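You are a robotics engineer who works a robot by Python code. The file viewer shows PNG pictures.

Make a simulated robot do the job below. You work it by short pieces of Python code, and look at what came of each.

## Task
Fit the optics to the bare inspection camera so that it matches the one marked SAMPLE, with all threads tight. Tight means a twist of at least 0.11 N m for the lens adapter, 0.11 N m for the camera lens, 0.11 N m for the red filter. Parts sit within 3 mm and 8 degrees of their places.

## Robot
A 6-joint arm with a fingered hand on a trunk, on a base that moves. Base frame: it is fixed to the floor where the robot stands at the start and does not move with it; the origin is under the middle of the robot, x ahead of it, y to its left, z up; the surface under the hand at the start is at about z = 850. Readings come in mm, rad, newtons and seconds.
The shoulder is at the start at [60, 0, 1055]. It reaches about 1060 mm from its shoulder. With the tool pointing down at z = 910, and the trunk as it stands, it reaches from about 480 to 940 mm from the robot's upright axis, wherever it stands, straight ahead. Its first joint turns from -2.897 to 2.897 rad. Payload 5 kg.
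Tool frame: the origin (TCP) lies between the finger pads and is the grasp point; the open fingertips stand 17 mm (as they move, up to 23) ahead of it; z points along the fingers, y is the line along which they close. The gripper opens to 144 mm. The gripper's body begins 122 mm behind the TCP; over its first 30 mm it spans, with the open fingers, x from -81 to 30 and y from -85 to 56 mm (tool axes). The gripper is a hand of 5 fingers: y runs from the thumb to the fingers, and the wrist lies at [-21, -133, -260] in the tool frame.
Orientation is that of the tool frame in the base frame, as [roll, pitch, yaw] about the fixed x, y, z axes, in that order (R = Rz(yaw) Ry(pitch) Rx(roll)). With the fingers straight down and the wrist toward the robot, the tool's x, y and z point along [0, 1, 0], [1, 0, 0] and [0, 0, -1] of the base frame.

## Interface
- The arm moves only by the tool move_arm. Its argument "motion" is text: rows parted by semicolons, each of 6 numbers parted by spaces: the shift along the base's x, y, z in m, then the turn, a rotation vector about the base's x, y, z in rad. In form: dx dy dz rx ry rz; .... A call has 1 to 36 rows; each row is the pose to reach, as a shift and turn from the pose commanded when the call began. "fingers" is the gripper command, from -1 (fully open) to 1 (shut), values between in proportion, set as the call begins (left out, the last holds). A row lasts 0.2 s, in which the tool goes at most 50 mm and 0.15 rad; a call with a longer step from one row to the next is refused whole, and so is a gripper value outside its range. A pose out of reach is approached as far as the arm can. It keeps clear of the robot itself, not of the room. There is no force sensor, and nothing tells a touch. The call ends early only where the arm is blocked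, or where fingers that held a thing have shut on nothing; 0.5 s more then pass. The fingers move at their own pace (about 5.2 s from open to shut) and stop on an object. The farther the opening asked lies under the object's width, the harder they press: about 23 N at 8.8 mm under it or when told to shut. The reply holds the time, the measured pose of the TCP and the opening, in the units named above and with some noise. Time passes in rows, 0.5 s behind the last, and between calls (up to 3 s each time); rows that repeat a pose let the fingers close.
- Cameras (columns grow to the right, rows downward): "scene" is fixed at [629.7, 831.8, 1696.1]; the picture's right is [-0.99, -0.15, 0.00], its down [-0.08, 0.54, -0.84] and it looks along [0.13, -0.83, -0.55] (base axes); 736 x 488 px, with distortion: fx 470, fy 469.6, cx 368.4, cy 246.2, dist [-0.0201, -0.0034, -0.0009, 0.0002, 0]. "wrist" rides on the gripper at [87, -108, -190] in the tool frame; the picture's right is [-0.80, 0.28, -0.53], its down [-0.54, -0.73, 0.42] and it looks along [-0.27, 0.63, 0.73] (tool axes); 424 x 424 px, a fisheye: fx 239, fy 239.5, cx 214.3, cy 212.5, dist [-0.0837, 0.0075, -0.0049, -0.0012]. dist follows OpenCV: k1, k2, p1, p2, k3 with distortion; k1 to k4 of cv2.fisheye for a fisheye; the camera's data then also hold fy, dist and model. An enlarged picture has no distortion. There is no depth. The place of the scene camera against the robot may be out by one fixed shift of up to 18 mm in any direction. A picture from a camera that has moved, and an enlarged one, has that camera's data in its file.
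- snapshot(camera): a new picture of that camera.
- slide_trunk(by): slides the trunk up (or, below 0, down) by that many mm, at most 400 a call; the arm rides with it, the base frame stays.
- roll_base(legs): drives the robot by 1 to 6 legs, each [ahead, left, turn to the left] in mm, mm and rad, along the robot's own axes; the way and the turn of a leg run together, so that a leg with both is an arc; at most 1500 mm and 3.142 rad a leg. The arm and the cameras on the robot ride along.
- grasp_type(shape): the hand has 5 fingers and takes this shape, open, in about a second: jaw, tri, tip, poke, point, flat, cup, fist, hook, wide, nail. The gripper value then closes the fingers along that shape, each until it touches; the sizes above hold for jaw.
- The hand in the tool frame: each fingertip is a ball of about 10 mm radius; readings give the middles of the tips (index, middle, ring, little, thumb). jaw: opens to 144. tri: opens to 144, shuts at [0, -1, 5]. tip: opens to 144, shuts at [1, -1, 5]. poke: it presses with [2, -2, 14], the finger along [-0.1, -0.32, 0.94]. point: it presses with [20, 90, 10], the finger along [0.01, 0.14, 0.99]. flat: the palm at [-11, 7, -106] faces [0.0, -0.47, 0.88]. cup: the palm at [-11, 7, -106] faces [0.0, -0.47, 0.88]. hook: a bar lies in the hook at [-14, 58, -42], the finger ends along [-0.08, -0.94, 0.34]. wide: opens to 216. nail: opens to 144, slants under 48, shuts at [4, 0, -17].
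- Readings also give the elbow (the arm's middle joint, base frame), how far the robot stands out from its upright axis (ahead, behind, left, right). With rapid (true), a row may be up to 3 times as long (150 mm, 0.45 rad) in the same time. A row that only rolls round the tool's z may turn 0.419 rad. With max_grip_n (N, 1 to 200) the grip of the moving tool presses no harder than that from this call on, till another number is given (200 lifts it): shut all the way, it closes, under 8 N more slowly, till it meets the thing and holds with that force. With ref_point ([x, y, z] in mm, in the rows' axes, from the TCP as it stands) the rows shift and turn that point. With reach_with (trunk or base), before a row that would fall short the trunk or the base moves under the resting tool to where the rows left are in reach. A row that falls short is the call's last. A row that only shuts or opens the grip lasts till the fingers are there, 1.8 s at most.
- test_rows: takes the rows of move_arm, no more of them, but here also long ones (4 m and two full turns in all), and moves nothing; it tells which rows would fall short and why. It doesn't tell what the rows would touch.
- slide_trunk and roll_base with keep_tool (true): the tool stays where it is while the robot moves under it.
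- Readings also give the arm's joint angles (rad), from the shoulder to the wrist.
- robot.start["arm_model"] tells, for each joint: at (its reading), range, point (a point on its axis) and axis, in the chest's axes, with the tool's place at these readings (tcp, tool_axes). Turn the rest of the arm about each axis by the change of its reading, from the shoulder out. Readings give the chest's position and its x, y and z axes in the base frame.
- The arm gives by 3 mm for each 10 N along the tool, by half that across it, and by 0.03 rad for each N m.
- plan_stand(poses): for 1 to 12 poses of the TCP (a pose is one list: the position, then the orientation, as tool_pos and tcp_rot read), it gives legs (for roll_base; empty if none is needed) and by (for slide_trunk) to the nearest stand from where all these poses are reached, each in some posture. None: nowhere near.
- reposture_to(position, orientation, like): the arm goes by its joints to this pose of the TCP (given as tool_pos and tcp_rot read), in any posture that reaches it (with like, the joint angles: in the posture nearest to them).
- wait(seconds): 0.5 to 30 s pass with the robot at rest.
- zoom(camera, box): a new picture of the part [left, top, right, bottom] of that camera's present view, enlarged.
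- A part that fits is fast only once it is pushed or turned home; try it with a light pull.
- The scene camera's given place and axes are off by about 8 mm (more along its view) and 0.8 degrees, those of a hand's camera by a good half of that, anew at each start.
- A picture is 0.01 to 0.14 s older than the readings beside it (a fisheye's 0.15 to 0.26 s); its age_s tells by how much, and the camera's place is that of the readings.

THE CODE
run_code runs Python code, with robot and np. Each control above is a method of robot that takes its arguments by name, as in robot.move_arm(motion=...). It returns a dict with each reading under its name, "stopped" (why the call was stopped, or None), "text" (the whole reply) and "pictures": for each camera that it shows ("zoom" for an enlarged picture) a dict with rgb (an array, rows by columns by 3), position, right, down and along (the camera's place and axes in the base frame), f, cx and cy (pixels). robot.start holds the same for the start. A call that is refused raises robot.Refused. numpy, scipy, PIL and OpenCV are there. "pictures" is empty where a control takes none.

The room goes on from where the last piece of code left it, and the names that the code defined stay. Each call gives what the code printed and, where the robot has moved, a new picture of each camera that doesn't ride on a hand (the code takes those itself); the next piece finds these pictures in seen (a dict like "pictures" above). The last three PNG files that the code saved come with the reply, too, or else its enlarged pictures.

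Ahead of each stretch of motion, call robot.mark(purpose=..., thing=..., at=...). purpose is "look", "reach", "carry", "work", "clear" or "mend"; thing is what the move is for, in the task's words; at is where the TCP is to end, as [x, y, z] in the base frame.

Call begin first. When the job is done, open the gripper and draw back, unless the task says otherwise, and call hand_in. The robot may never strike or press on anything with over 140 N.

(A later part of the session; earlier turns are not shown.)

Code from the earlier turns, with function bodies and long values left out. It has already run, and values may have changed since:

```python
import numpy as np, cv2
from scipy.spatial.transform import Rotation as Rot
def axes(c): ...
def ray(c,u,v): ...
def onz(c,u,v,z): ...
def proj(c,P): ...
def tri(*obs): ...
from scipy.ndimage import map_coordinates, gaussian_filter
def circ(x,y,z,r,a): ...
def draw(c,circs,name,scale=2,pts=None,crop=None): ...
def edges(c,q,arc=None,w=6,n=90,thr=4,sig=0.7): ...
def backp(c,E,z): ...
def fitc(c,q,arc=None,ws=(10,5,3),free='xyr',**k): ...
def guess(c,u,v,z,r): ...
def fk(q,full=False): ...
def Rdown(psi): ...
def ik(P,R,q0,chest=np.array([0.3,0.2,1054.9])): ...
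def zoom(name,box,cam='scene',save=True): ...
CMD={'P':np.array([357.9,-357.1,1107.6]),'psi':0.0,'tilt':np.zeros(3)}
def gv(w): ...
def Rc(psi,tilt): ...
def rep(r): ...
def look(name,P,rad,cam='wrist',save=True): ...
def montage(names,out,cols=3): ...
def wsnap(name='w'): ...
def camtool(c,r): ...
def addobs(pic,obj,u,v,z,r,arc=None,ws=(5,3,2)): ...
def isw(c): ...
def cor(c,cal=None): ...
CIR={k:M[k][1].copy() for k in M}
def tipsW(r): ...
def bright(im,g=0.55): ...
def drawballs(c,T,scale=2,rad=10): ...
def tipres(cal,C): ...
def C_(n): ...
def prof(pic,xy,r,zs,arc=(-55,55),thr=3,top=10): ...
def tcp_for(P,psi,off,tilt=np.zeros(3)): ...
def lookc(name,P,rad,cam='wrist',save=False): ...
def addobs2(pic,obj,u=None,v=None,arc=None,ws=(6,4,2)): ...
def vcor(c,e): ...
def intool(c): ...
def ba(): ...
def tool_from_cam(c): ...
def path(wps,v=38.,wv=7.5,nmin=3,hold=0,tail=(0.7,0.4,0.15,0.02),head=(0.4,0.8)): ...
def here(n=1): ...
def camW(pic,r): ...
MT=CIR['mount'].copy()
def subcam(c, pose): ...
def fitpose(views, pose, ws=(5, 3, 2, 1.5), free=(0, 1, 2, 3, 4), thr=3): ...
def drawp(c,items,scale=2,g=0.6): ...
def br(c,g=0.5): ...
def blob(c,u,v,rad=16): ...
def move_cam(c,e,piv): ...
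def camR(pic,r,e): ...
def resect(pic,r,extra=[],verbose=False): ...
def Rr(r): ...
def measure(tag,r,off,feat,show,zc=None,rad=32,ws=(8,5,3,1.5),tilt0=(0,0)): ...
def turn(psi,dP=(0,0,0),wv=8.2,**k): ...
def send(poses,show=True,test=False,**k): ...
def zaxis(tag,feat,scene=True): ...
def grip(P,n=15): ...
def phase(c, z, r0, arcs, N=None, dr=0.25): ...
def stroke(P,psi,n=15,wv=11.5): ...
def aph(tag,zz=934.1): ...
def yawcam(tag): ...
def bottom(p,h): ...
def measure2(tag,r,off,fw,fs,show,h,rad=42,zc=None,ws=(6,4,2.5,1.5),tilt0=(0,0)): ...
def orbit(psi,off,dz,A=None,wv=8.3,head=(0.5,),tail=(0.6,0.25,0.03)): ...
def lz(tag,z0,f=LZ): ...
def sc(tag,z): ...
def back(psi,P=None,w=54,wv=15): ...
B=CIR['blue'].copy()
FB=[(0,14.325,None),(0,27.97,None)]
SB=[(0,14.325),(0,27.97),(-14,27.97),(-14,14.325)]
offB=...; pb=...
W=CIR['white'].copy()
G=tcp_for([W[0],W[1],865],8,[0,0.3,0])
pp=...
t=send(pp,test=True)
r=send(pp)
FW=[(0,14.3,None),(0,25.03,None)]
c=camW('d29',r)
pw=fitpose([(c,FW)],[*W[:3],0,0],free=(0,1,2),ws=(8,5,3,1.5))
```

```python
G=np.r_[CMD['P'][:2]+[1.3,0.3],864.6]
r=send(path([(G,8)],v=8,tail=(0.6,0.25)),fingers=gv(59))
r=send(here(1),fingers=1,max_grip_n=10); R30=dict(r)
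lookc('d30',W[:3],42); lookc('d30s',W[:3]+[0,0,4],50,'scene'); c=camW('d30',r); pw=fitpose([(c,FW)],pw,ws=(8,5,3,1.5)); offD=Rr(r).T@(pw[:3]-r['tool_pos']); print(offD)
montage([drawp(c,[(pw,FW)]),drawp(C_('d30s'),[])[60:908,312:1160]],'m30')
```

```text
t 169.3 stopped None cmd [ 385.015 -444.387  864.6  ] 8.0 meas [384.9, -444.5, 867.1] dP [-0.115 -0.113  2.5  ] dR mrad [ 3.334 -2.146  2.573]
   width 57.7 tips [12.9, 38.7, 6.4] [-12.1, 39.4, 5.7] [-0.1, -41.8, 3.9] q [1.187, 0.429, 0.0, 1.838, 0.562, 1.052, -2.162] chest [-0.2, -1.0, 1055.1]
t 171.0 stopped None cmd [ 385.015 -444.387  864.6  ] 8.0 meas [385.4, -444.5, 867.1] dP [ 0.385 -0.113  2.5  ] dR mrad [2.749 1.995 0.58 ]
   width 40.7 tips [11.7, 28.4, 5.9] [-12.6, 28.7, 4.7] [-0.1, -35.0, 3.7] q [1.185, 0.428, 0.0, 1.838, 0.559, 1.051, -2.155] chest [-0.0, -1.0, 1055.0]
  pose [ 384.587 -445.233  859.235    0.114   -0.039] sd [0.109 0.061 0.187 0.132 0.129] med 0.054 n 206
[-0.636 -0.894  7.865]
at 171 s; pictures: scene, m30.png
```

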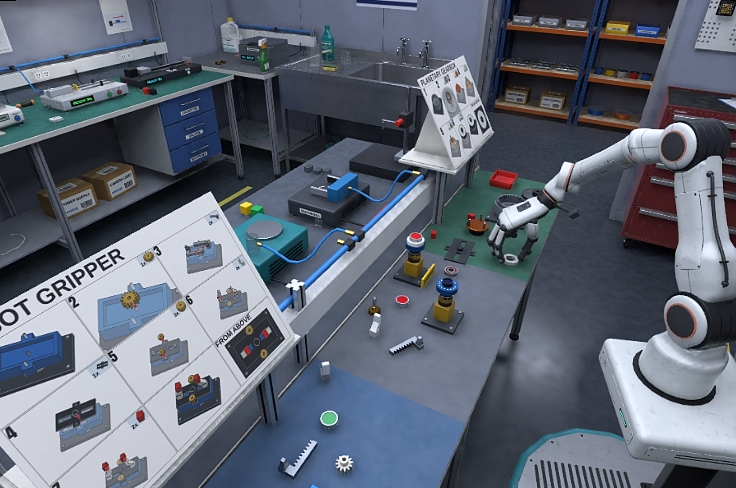

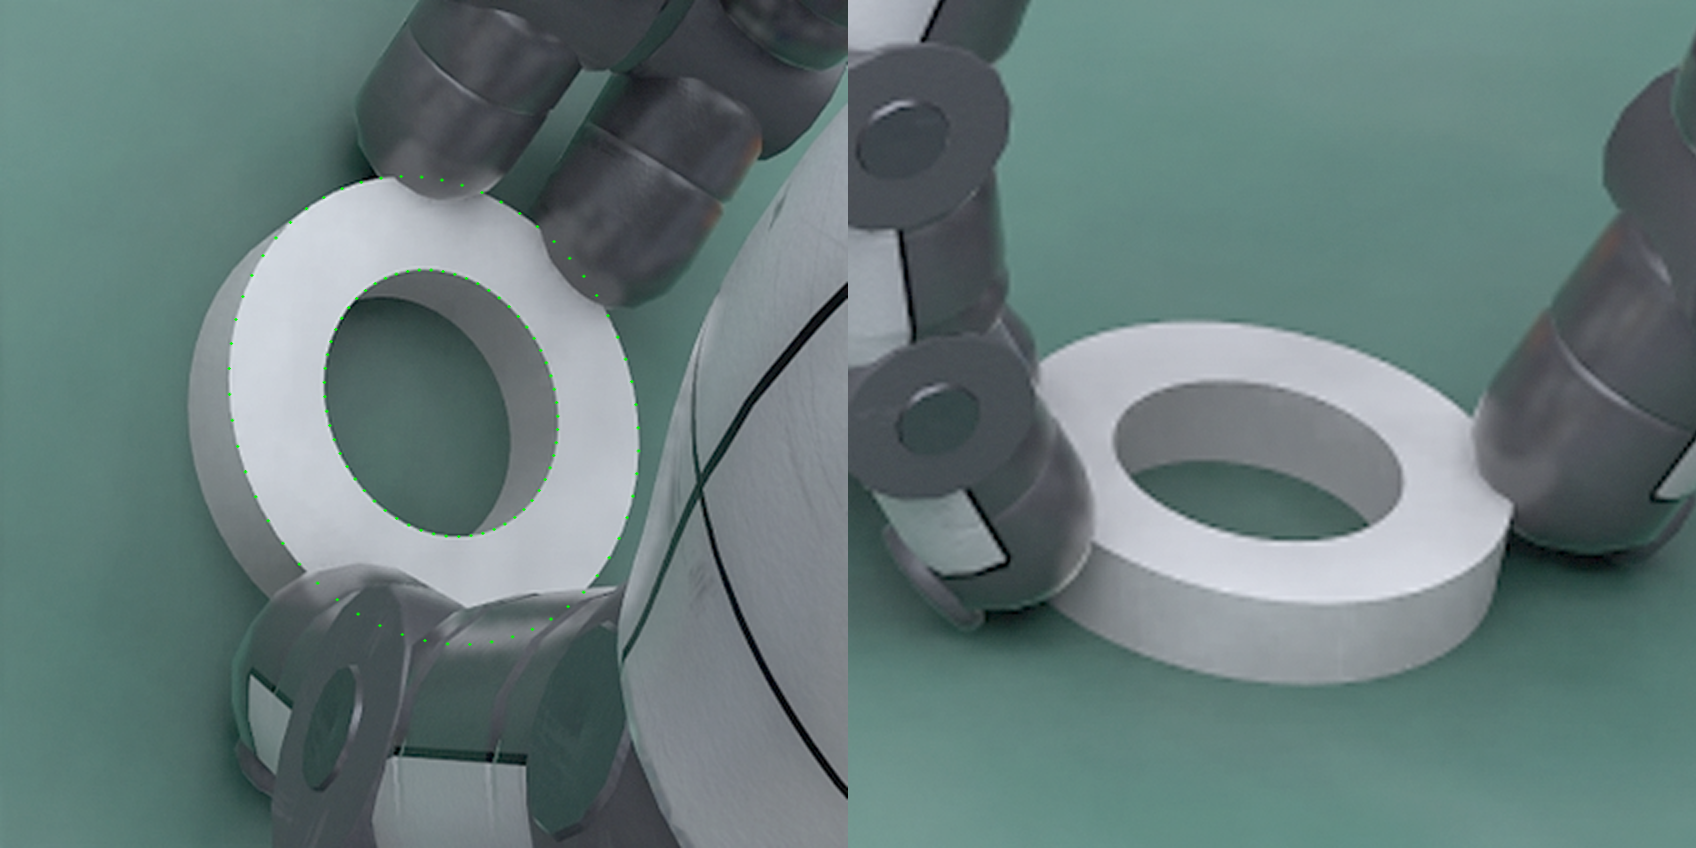

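```python
robot.mark(purpose='carry',thing='white diffuser ring',at=[587,-131,988])
def inhand(tag,r,off,F,rad=42):
    P=np.array(r['tool_pos'])+Rr(r)@off; lookc(tag,P,rad); c=camW(tag,r); p=fitpose([(c,F)],[*P,0,0],ws=(8,5,3,1.5)); o=Rr(r).T@(p[:3]-r['tool_pos']); print('  in tool',o); return c,p,o
r=send(path([(CMD['P']+[0,0,7],8)],v=2.5))
c,pw,o=inhand('d31',r,offD,FW); lookc('d31s',W[:3]+[0,0,4],50,'scene')
montage([drawp(c,[(pw,FW)]),drawp(C_('d31s'),[])[60:908,312:1160]],'m31')
```

```text
t 172.7 stopped None cmd [ 385.015 -444.387  871.6  ] 8.0 meas [385.1, -443.8, 873.7] dP [0.085 0.587 2.1  ] dR mrad [ 1.064  6.807 -0.416]
   width 30.9 tips [12.3, 23.9, 6.0] [-12.0, 23.8, 4.8] [-0.3, -27.0, 4.0] q [1.183, 0.417, 0.0, 1.836, 0.545, 1.058, -2.143] chest [0.1, -1.0, 1055.1]
  pose [ 384.09  -443.044  867.302    2.312   -1.519] sd [0.3   0.193 0.533 0.479 0.367] med 0.047 n 29
  in tool [ 0.876 -0.853  6.406]
at 173 s; pictures: scene, m31.png
```

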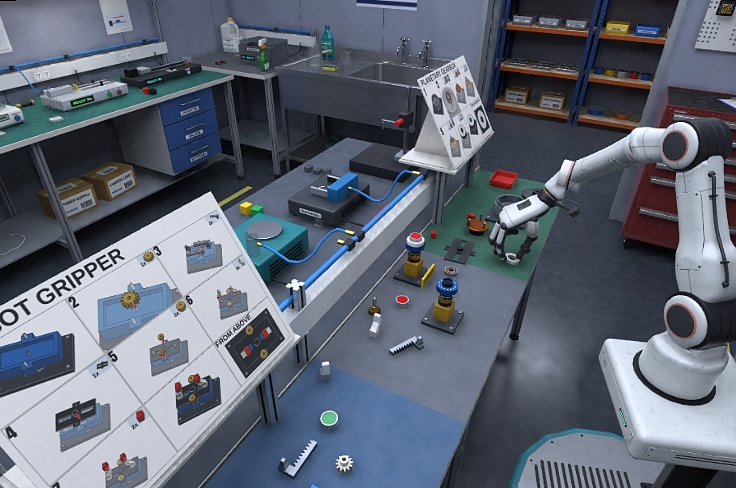

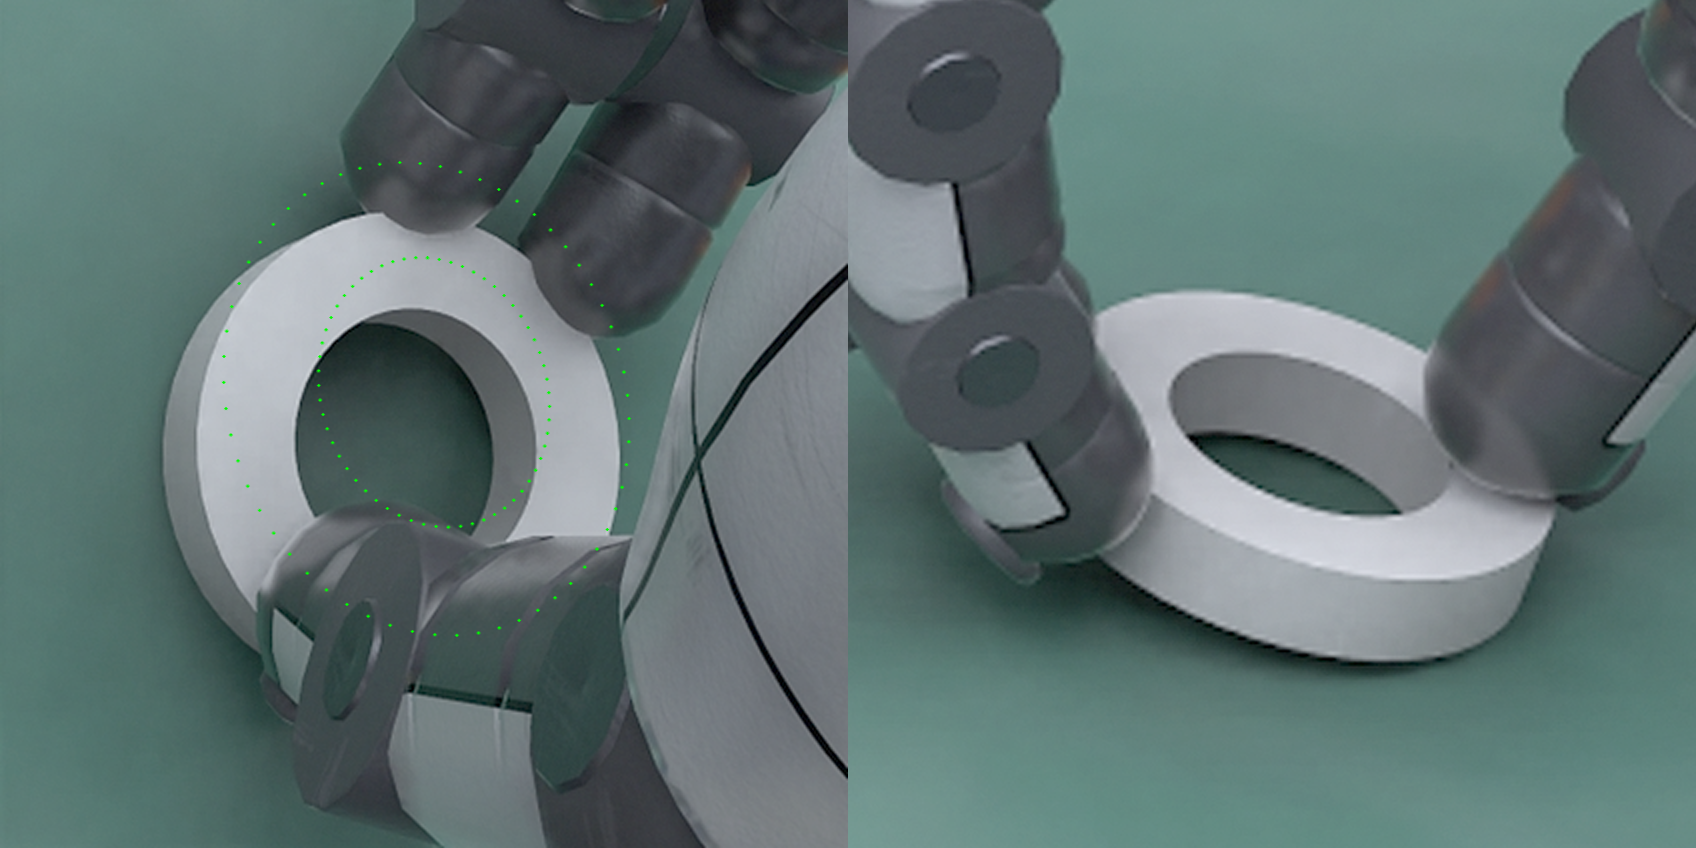

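```python
robot.mark(purpose='mend',thing='white diffuser ring',at=[385,-444.5,864])
r=send(here(1),fingers=gv(62)); R32=dict(r)
lookc('d32',W[:3],42); lookc('d32s',W[:3]+[0,0,4],50,'scene'); c=camW('d32',r)
def whitefit(c,z0):
    best=None
    for dx in (-6,-3,0,3):
        for dy in (-3,0,3):
            try: q,e=fitc(c,[W[0]+dx,W[1]+dy,z0,25.03],free='xy',ws=(10,6,3),thr=10); n=len(edges(c,q,None,1.5,thr=8))+len(edges(c,[*q[:3],14.3],None,1.5,thr=8))
            except Exception: continue
            if best is None or n>best[0]: best=(n,q)
    return best[1]
q=whitefit(c,859.5); pw=fitpose([(c,FW)],[*q[:3],0,0]); print(Rr(r).T@(pw[:3]-r['tool_pos']))
qs=whitefit(C_('d32s'),860); print(qs)
montage([drawp(c,[(pw,FW)]),drawballs(C_('d32s'),tipsW(r))[60:908,312:1160]],'m32')
```

```text
t 174.4 stopped None cmd [ 385.015 -444.387  871.6  ] 8.0 meas [384.6, -445.0, 871.7] dP [-0.415 -0.613  0.1  ] dR mrad [ 3.323  5.104 -0.413]
   width 61.4 tips [13.5, 41.2, 5.2] [-12.3, 40.6, 6.3] [0.3, -43.4, 4.1] q [1.185, 0.419, 0.0, 1.838, 0.55, 1.058, -2.15] chest [0.1, -1.3, 1055.0]
  pose [ 380.076 -446.643  859.579    0.075   -0.024] sd [0.091 0.055 0.169 0.122 0.112] med 0.054 n 231
[-1.048 -4.653 12.138]
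[ 380.064 -445.39   860.      25.03 ]
at 174 s; pictures: scene, m32.png
```

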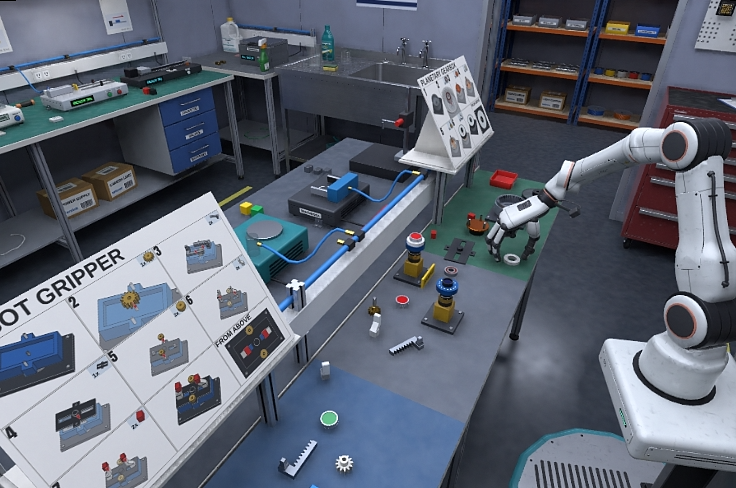

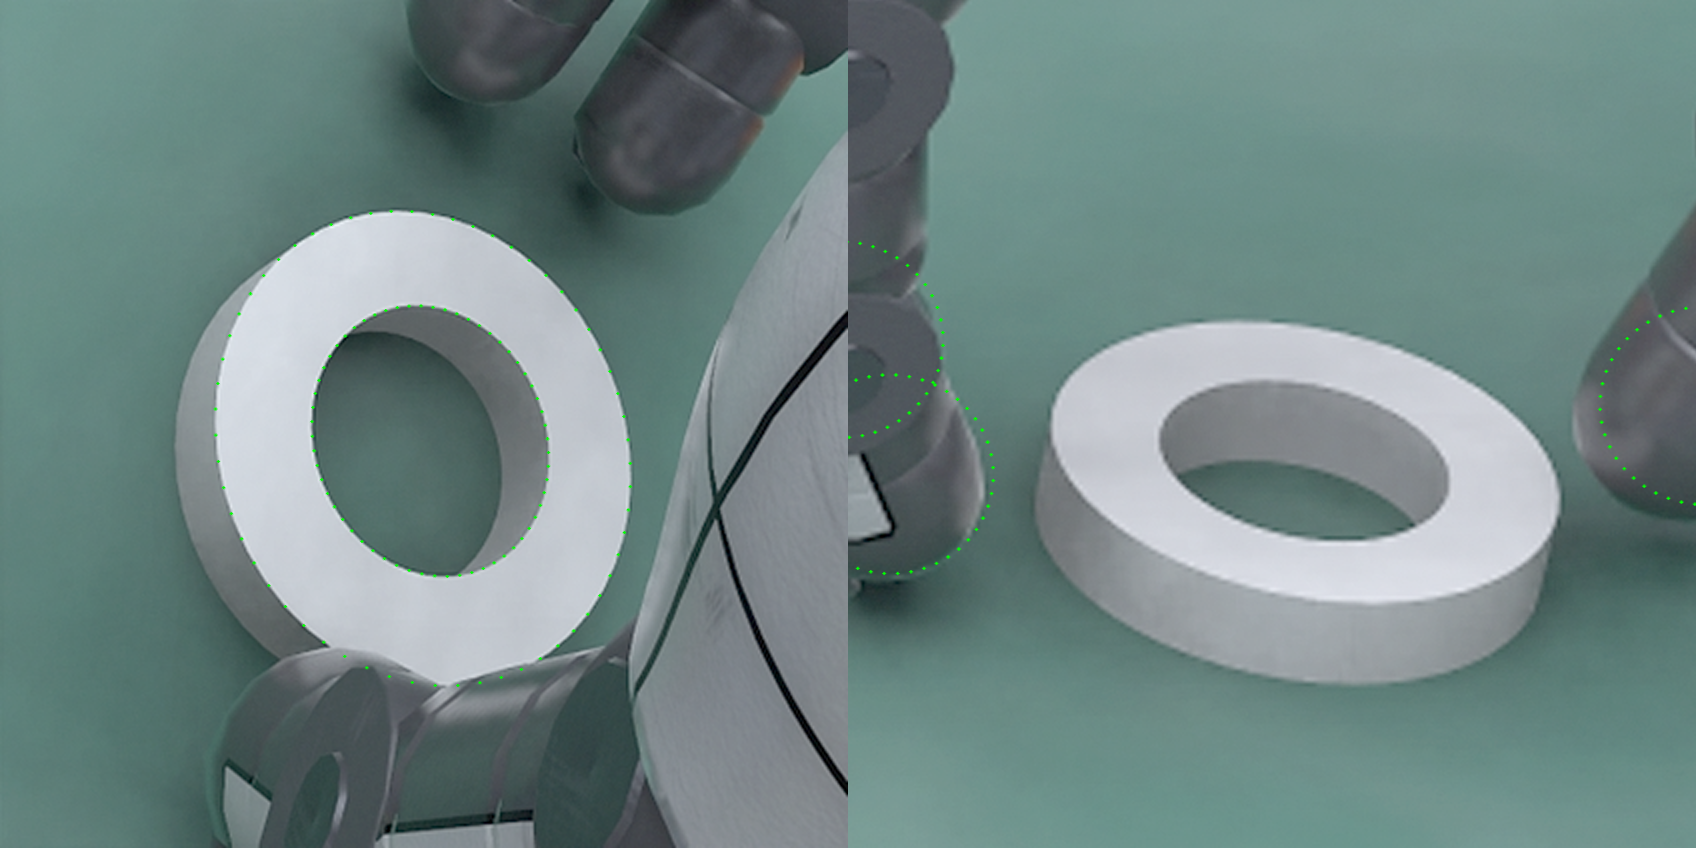

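```python
TL=np.array([-0.030,0,0])
G=CMD['P']+Rc(8,np.zeros(3))@[-1.0,-4.3,0]; G[2]=863.4
robot.mark(purpose='mend',thing='white diffuser ring',at=G.tolist())
r=send(path([(G+[0,0,5],8,TL),(G,8,TL)],v=4,tail=(0.6,0.25)),fingers=gv(55))
r=send(here(1),fingers=1,max_grip_n=8); R33=dict(r)
c,pw,offD=inhand('d33',r,np.array([0,-0.6,6.5]),FW); lookc('d33s',W[:3]+[-4,0,4],50,'scene')
montage([drawp(c,[(pw,FW)]),drawp(C_('d33s'),[])[60:908,262:1210]],'m33')
```

```text
t 175.8 stopped None cmd [ 380.896 -445.976  863.4  ] 8.0 meas [382.1, -445.7, 868.2] dP [1.204 0.276 4.8  ] dR mrad [ 3.922  8.03  -0.404]
   width 53.7 tips [12.3, 37.8, 6.0] [-11.4, 37.6, 4.2] [0.5, -37.4, 3.6] q [1.204, 0.431, 0.0, 1.841, 0.579, 1.07, -2.197] chest [-0.1, -0.8, 1055.2]
t 177.3 stopped None cmd [ 380.896 -445.976  863.4  ] 8.0 meas [379.9, -445.8, 868.2] dP [-0.996  0.176  4.8  ] dR mrad [ 2.654  9.872 -0.404]
   width 42.1 tips [12.1, 29.4, 5.9] [-11.8, 28.1, 4.7] [0.6, -33.2, 4.0] q [1.208, 0.431, 0.0, 1.841, 0.578, 1.07, -2.199] chest [-0.3, -0.1, 1055.3]
  pose [ 379.101 -445.31   859.862    0.145   -0.14 ] sd [0.114 0.059 0.187 0.133 0.132] med 0.054 n 204
  in tool [ 0.563 -0.895  8.324]
at 177 s; pictures: scene, m33.png
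```

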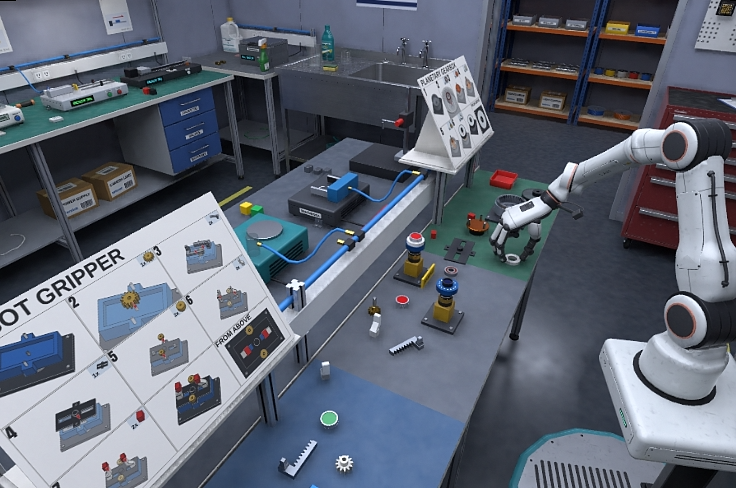

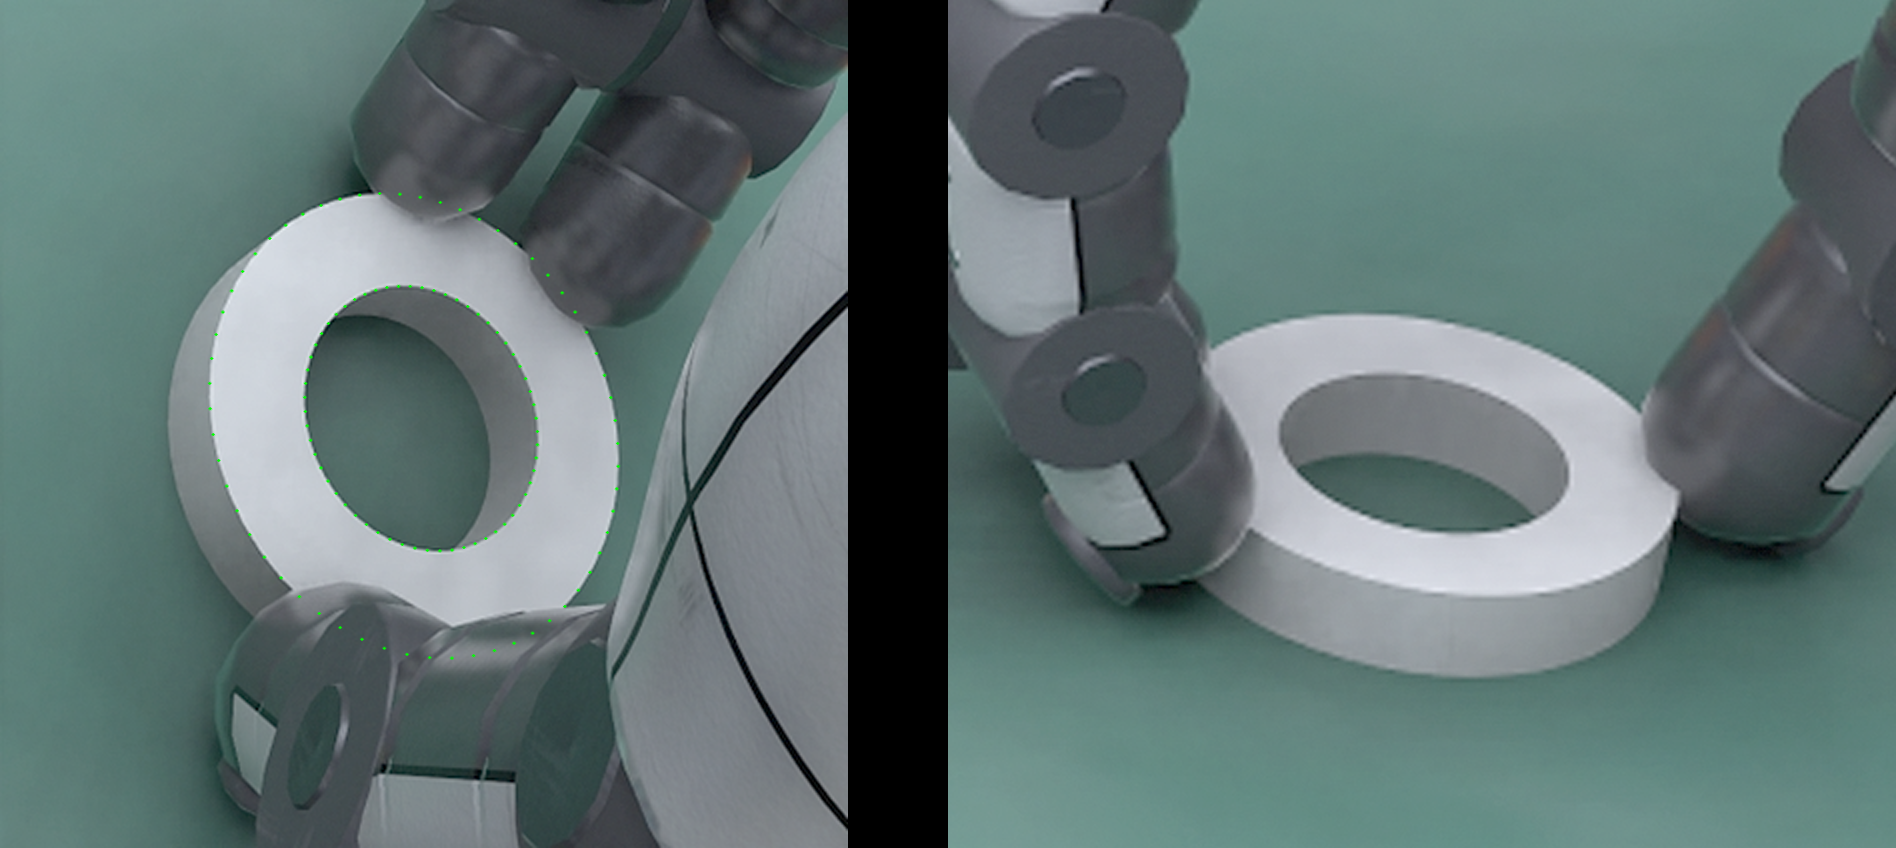

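```python
zoom('edge',[495,225,585,295],save=False); c=C_('edge'); im=c['rgb'].astype(float)
gr=im[...,1]-(im[...,0]+im[...,2])/2; pts=[]
for v in range(20,330,10):
    row=gaussian_filter(gr[v],1); idx=np.nonzero(row>12)[0]
    if len(idx)>20: pts.append(onz(c,idx.max()+0.5,v,850))
pts=np.array(pts); co=np.polyfit(pts[:,1],pts[:,0],1); print(co,np.abs(np.polyval(co,pts[:,1])-pts[:,0]).max(),pts[[0,-1]])
nrm=np.array([-1,co[0]]);nrm/=np.linalg.norm(nrm); E0=np.array([np.polyval(co,-430),-430])
print('normal',nrm,'psi',np.degrees(np.arctan2(-nrm[1],-nrm[0])),'dist',(E0-pw[:2])@nrm)
lookc('edgew',[*E0,850],110); cw=camW('edgew',R33)
line=np.array([[np.polyval(co,y),y,849.8] for y in range(-520,-330,20)])
montage([draw(cw,[],None,2,pts=line),draw(c,[],None,1,pts=line)],'m34')
Cn=pw[:2]+nrm*((E0-pw[:2])@nrm-20); print(Cn)
print(send([(np.r_[Cn,866.5],-20,np.zeros(3)),(np.r_[Cn,863],-20,np.array([-0.1,0,0])),(np.r_[Cn,900],-20,np.array([-0.1,0,0]))],test=True)['text'])
```

```text
[  0.352 464.145] 0.28716094965596994 [[ 225.494 -678.58   850.   ]
 [ 323.276 -399.36   850.   ]]
normal [-0.943  0.332] psi -19.39311702683835 dist 67.64447664332691
[ 334.159 -429.49 ]
every row is in reach
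fingertips at the last pose, as now bent (base frame): [[366.0, -429.0, 897.0], [357.0, -451.0, 898.0], [305.0, -456.0, 984.0], [298.0, -471.0, 993.0], [303.0, -417.0, 892.0]]
at 177 s; pictures: scene, m34.png
```

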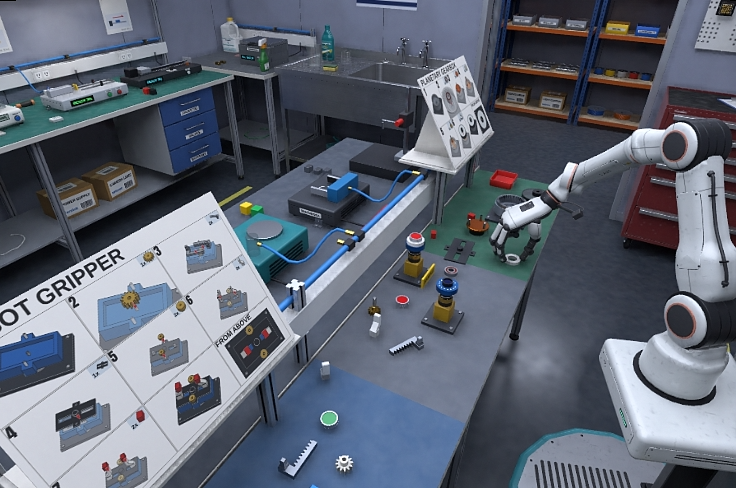

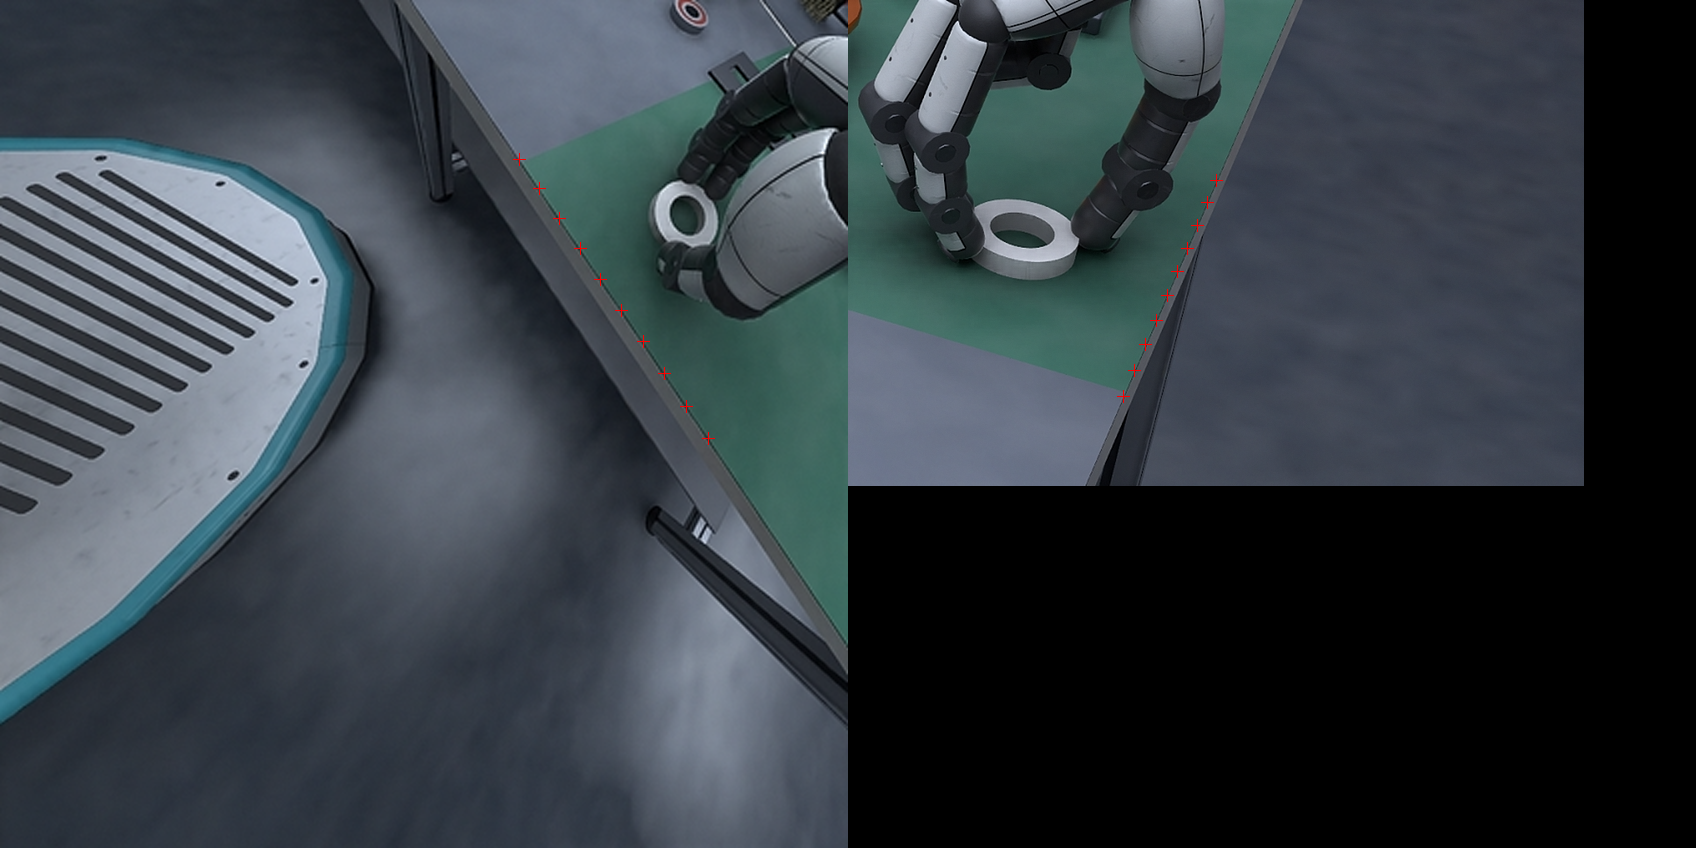

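```python
P0=CMD['P'].copy(); wps=[]; P=P0[:2].copy()
for f in np.linspace(0,1,7)[1:]:
    ps_=8-27.4*min(1,f*1.25); pm_=np.radians(8-27.4*min(1,(f-1/12)*1.25)); P=P-np.array([np.cos(pm_),np.sin(pm_)]); wps.append([P.copy(),ps_])
k=((E0-P0[:2])@nrm-19.5)/((P-P0[:2])@nrm)
wps=[(np.r_[P0[:2]+k*(p-P0[:2]),868.0],a,np.array([-0.004,0,0])) for p,a in wps]
robot.mark(purpose='mend',thing='white diffuser ring',at=wps[-1][0].tolist())
r=send(path([(np.r_[P0[:2]+[-1,0],868.0],6,np.array([-0.008,0,0]))]+wps,v=5,wv=4,tail=(0.7,0.4,0.15,0.02)),fingers=gv(51)); R35=dict(r)
c,pw,o=inhand('d35',r,np.array([0,2.5,8.3]),FW); lookc('d35s',pw[:3],55,'scene'); print('from edge',(E0-pw[:2])@nrm,'tcp',(E0-r['tool_pos'][:2])@nrm)
montage([drawp(c,[(pw,FW)]),drawp(C_('d35s'),[])[60:908,262:1210]],'m35')
```

```text
t 180.7 stopped None cmd [ 330.468 -438.469  868.   ] -19.4 meas [331.6, -439.6, 868.5] dP [ 1.132 -1.131  0.5  ] dR mrad [ 0.087 -2.777  3.796]
   width 51.6 tips [12.0, 34.7, 5.0] [-12.1, 35.8, 4.8] [0.3, -36.1, 4.5] q [1.253, 0.227, 0.0, 2.129, 0.831, 0.7, -1.904] chest [0.1, -0.3, 1055.2]
  pose [ 335.48  -441.855  858.88     0.042   -0.171] sd [0.059 0.085 0.151 0.106 0.103] med 0.052 n 236
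  in tool [-0.865  4.342  9.648]
from edge 25.35217807114658 tcp 20.943086863779165
at 181 s; pictures: scene, m35.png
```

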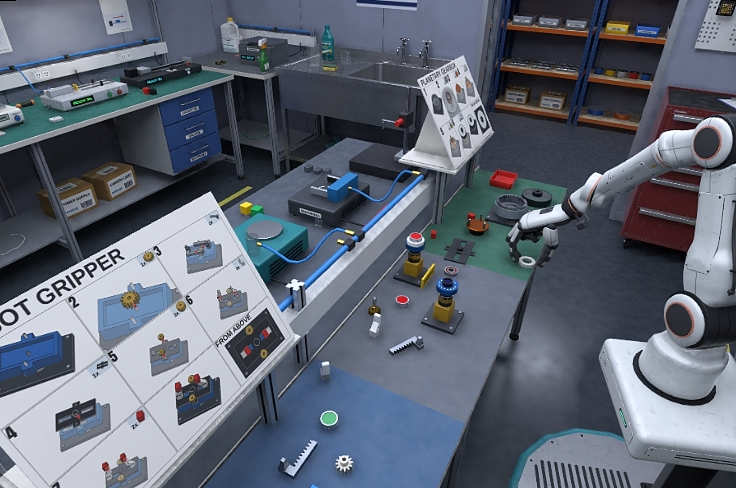

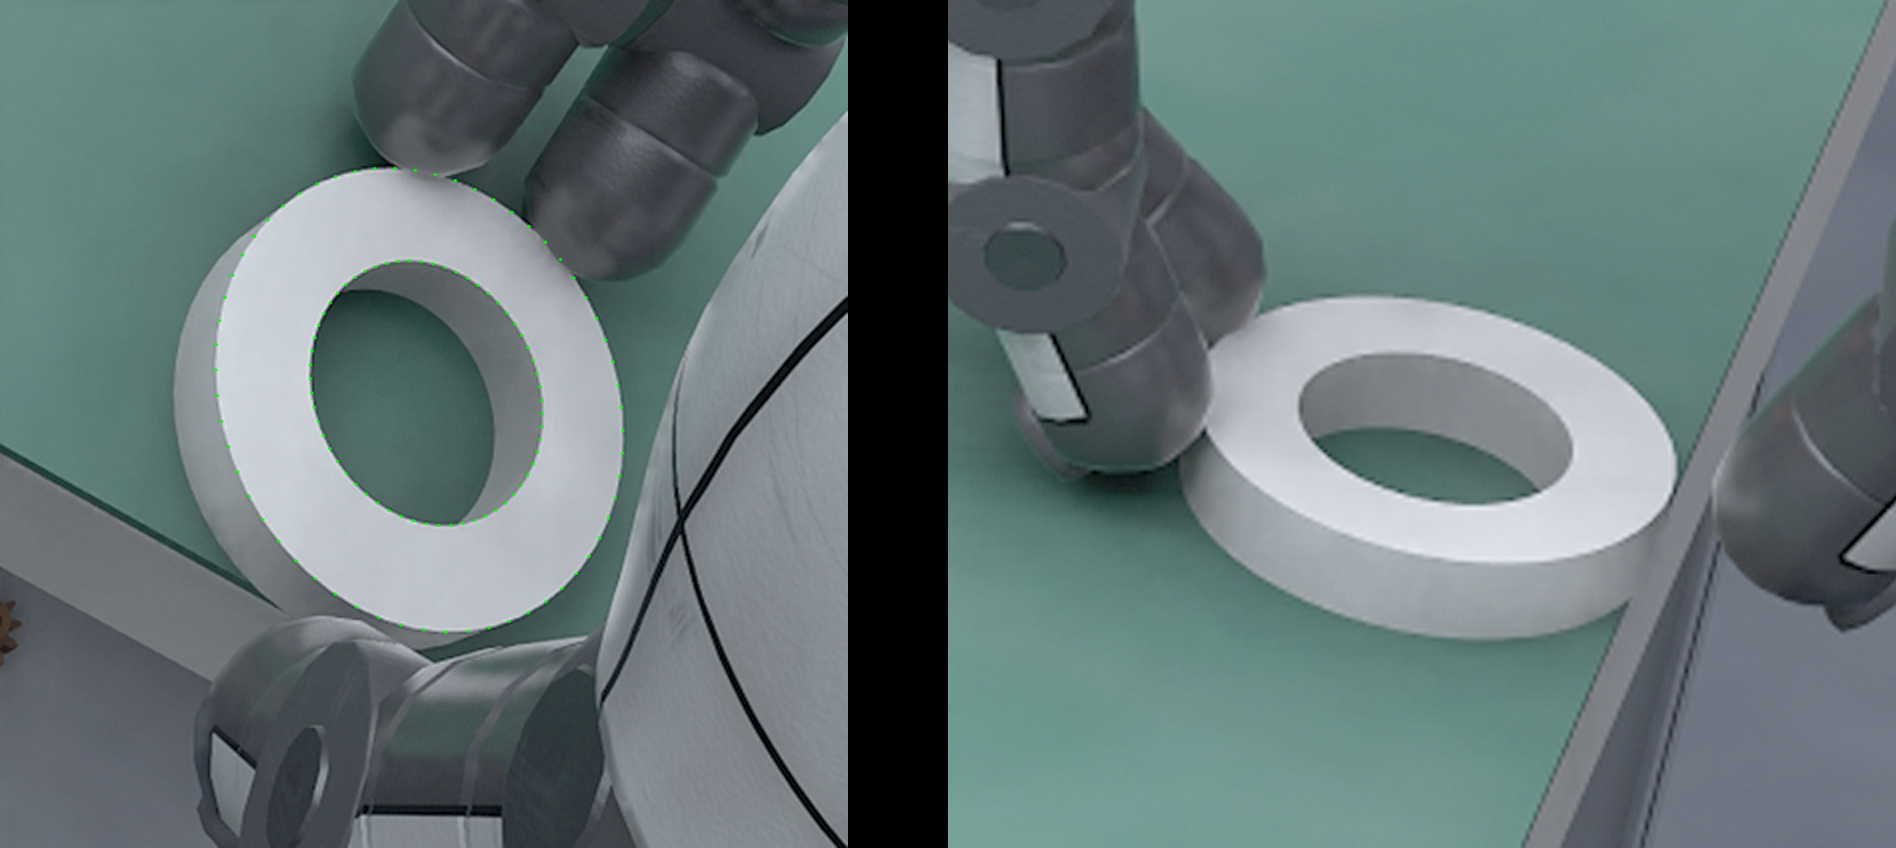

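```python
TL=np.array([-0.10,0,0]); G=np.r_[CMD['P'][:2]+nrm*1.0+(Rc(-19.4,np.zeros(3))@[-0.8,0,0])[:2],862.4]
robot.mark(purpose='reach',thing='white diffuser ring',at=G.tolist())
r=send(path([(G,-19.4,TL)],v=3,wv=2.5,tail=(0.6,0.25)))
r=send(here(1),fingers=1,max_grip_n=9); R36=dict(r)
def inhand(tag,r,off,F,rad=42):
    P=np.array(r['tool_pos'])+Rr(r)@off; lookc(tag,P,rad); c=camW(tag,r); best=None
    for dx in (-3,0,3):
        for dy in (-3,0,3):
            try: q,e=fitc(c,[P[0]+dx,P[1]+dy,P[2],F[-1][1]],free='xy',ws=(10,6,3),thr=8); n=sum(len(edges(c,[*q[:3],f[1]],None,1.5,thr=6)) for f in F)
            except Exception: continue
            if best is None or n>best[0]: best=(n,q)
    p=fitpose([(c,F)],[*best[1][:3],0,0],ws=(6,4,2.5,1.5)); o=Rr(r).T@(p[:3]-r['tool_pos']); print('  in tool',o); return c,p,o
c,pw,offD=inhand('d36',r,np.array([0,0,4.]),FW); lookc('d36s',pw[:3],55,'scene'); print('from edge',(E0-pw[:2])@nrm)
montage([drawp(c,[(pw,FW)]),drawp(C_('d36s'),[])[60:908,262:1210]],'m36'); print(tipsW(r))
if tipsW(r)[:,2].max()-pw[2]<3 and np.hypot(*pw[3:])<2:
    robot.mark(purpose='carry',thing='white diffuser ring',at=[587,-131,986])
    r=send(path([(CMD['P']+[0,0,6],-19.4)],v=2.5))
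    c,pw,o=inhand('d37',r,offD,FW); lookc('d37s',pw[:3],55,'scene')
    montage([drawp(c,[(pw,FW)]),drawp(C_('d37s'),[])[60:908,262:1210]],'m37')
```

```text
t 182.1 stopped None cmd [ 329.259 -438.892  862.4  ] -19.4 meas [328.8, -439.2, 862.1] dP [-0.459 -0.308 -0.3  ] dR mrad [ 0.136  0.384 -1.202]
   width 51.7 tips [12.0, 34.7, 5.0] [-12.1, 35.8, 4.8] [0.3, -36.1, 4.5] q [1.3, 0.23, 0.0, 2.185, 1.042, 0.731, -2.157] chest [-0.0, -0.2, 1055.3]
t 183.4 stopped None cmd [ 329.259 -438.892  862.4  ] -19.4 meas [328.3, -438.8, 864.2] dP [-0.959  0.092  1.8  ] dR mrad [-0.53  -1.502 -1.202]
   width 43.4 tips [12.5, 30.9, 4.7] [-11.7, 30.9, 4.0] [0.0, -31.2, 4.3] q [1.3, 0.23, 0.0, 2.185, 1.045, 0.731, -2.161] chest [-0.0, -0.1, 1055.2]
  pose [ 330.482 -439.813  859.984    0.438   -0.023] sd [0.083 0.104 0.16  0.102 0.101] med 0.053 n 208
  in tool [-0.228  1.955  4.437]
from edge 19.95936298218055
[[ 361.899 -437.419  862.658]
 [ 353.766 -460.212  863.354]
 [ 299.447 -428.6    856.758]]
at 183 s; pictures: scene, m36.png
```

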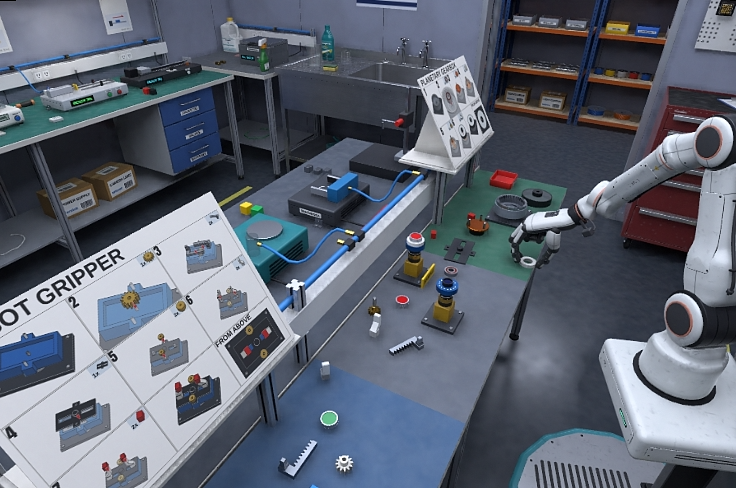

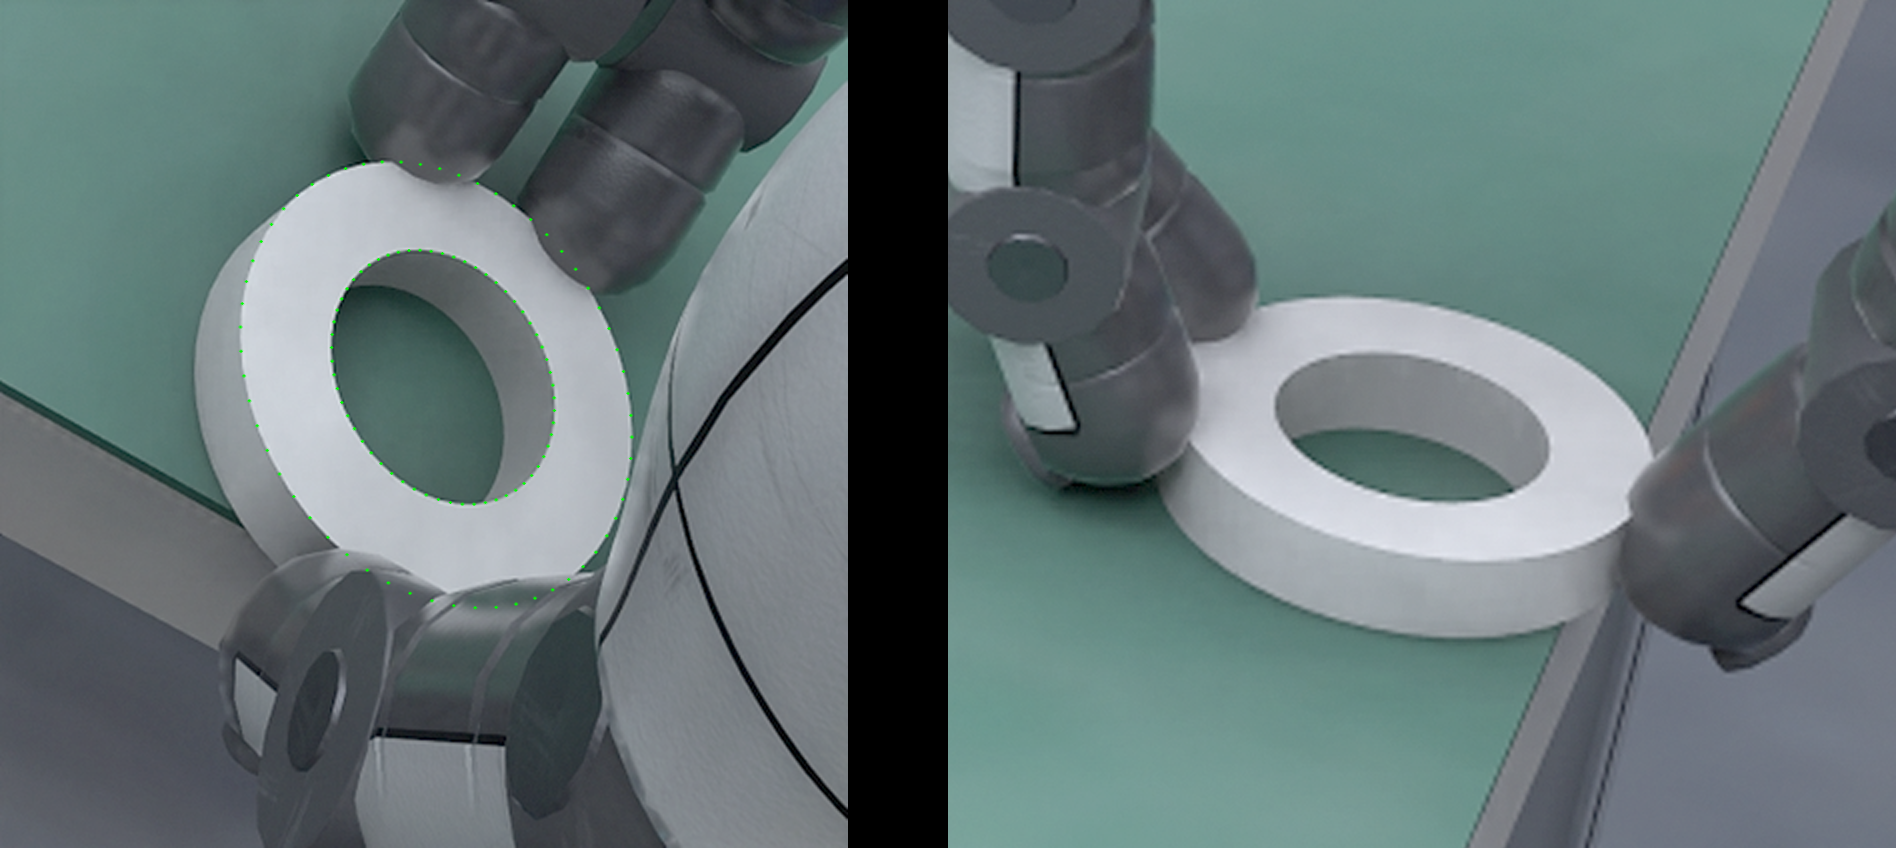

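```python
robot.mark(purpose='carry',thing='white diffuser ring',at=[587,-131,986])
r=send(path([(CMD['P']+[0,0,6],-19.4)],v=2.0)); R37=dict(r)
c,pw,o37=inhand('d37',r,offD,FW); lookc('d37s',pw[:3],55,'scene')
def tilt_in_tool(r,p): return np.degrees(Rr(r).T@Rot.from_rotvec(np.radians([p[3],p[4],0])).apply([0,0,-1]))[:2]
print(tilt_in_tool(r,pw))
montage([drawp(c,[(pw,FW)]),drawp(C_('d37s'),[])[60:908,262:1210]],'m37')
```

```text
t 184.9 stopped None cmd [ 329.259 -438.892  868.4  ] -19.4 meas [328.3, -438.6, 868.0] dP [-0.959  0.292 -0.4  ] dR mrad [ 0.802  2.27  -2.202]
   width 42.9 tips [12.5, 30.9, 4.7] [-12.1, 31.1, 6.1] [-0.2, -32.7, 3.4] q [1.3, 0.22, 0.0, 2.183, 1.021, 0.735, -2.136] chest [-0.0, -0.2, 1055.2]
  pose [ 329.969 -439.709  863.713    1.97     0.004] sd [0.082 0.104 0.159 0.1   0.099] med 0.053 n 210
  in tool [-0.488  1.516  4.456]
[ 1.855 -6.238]
at 185 s; pictures: scene, m37.png
```

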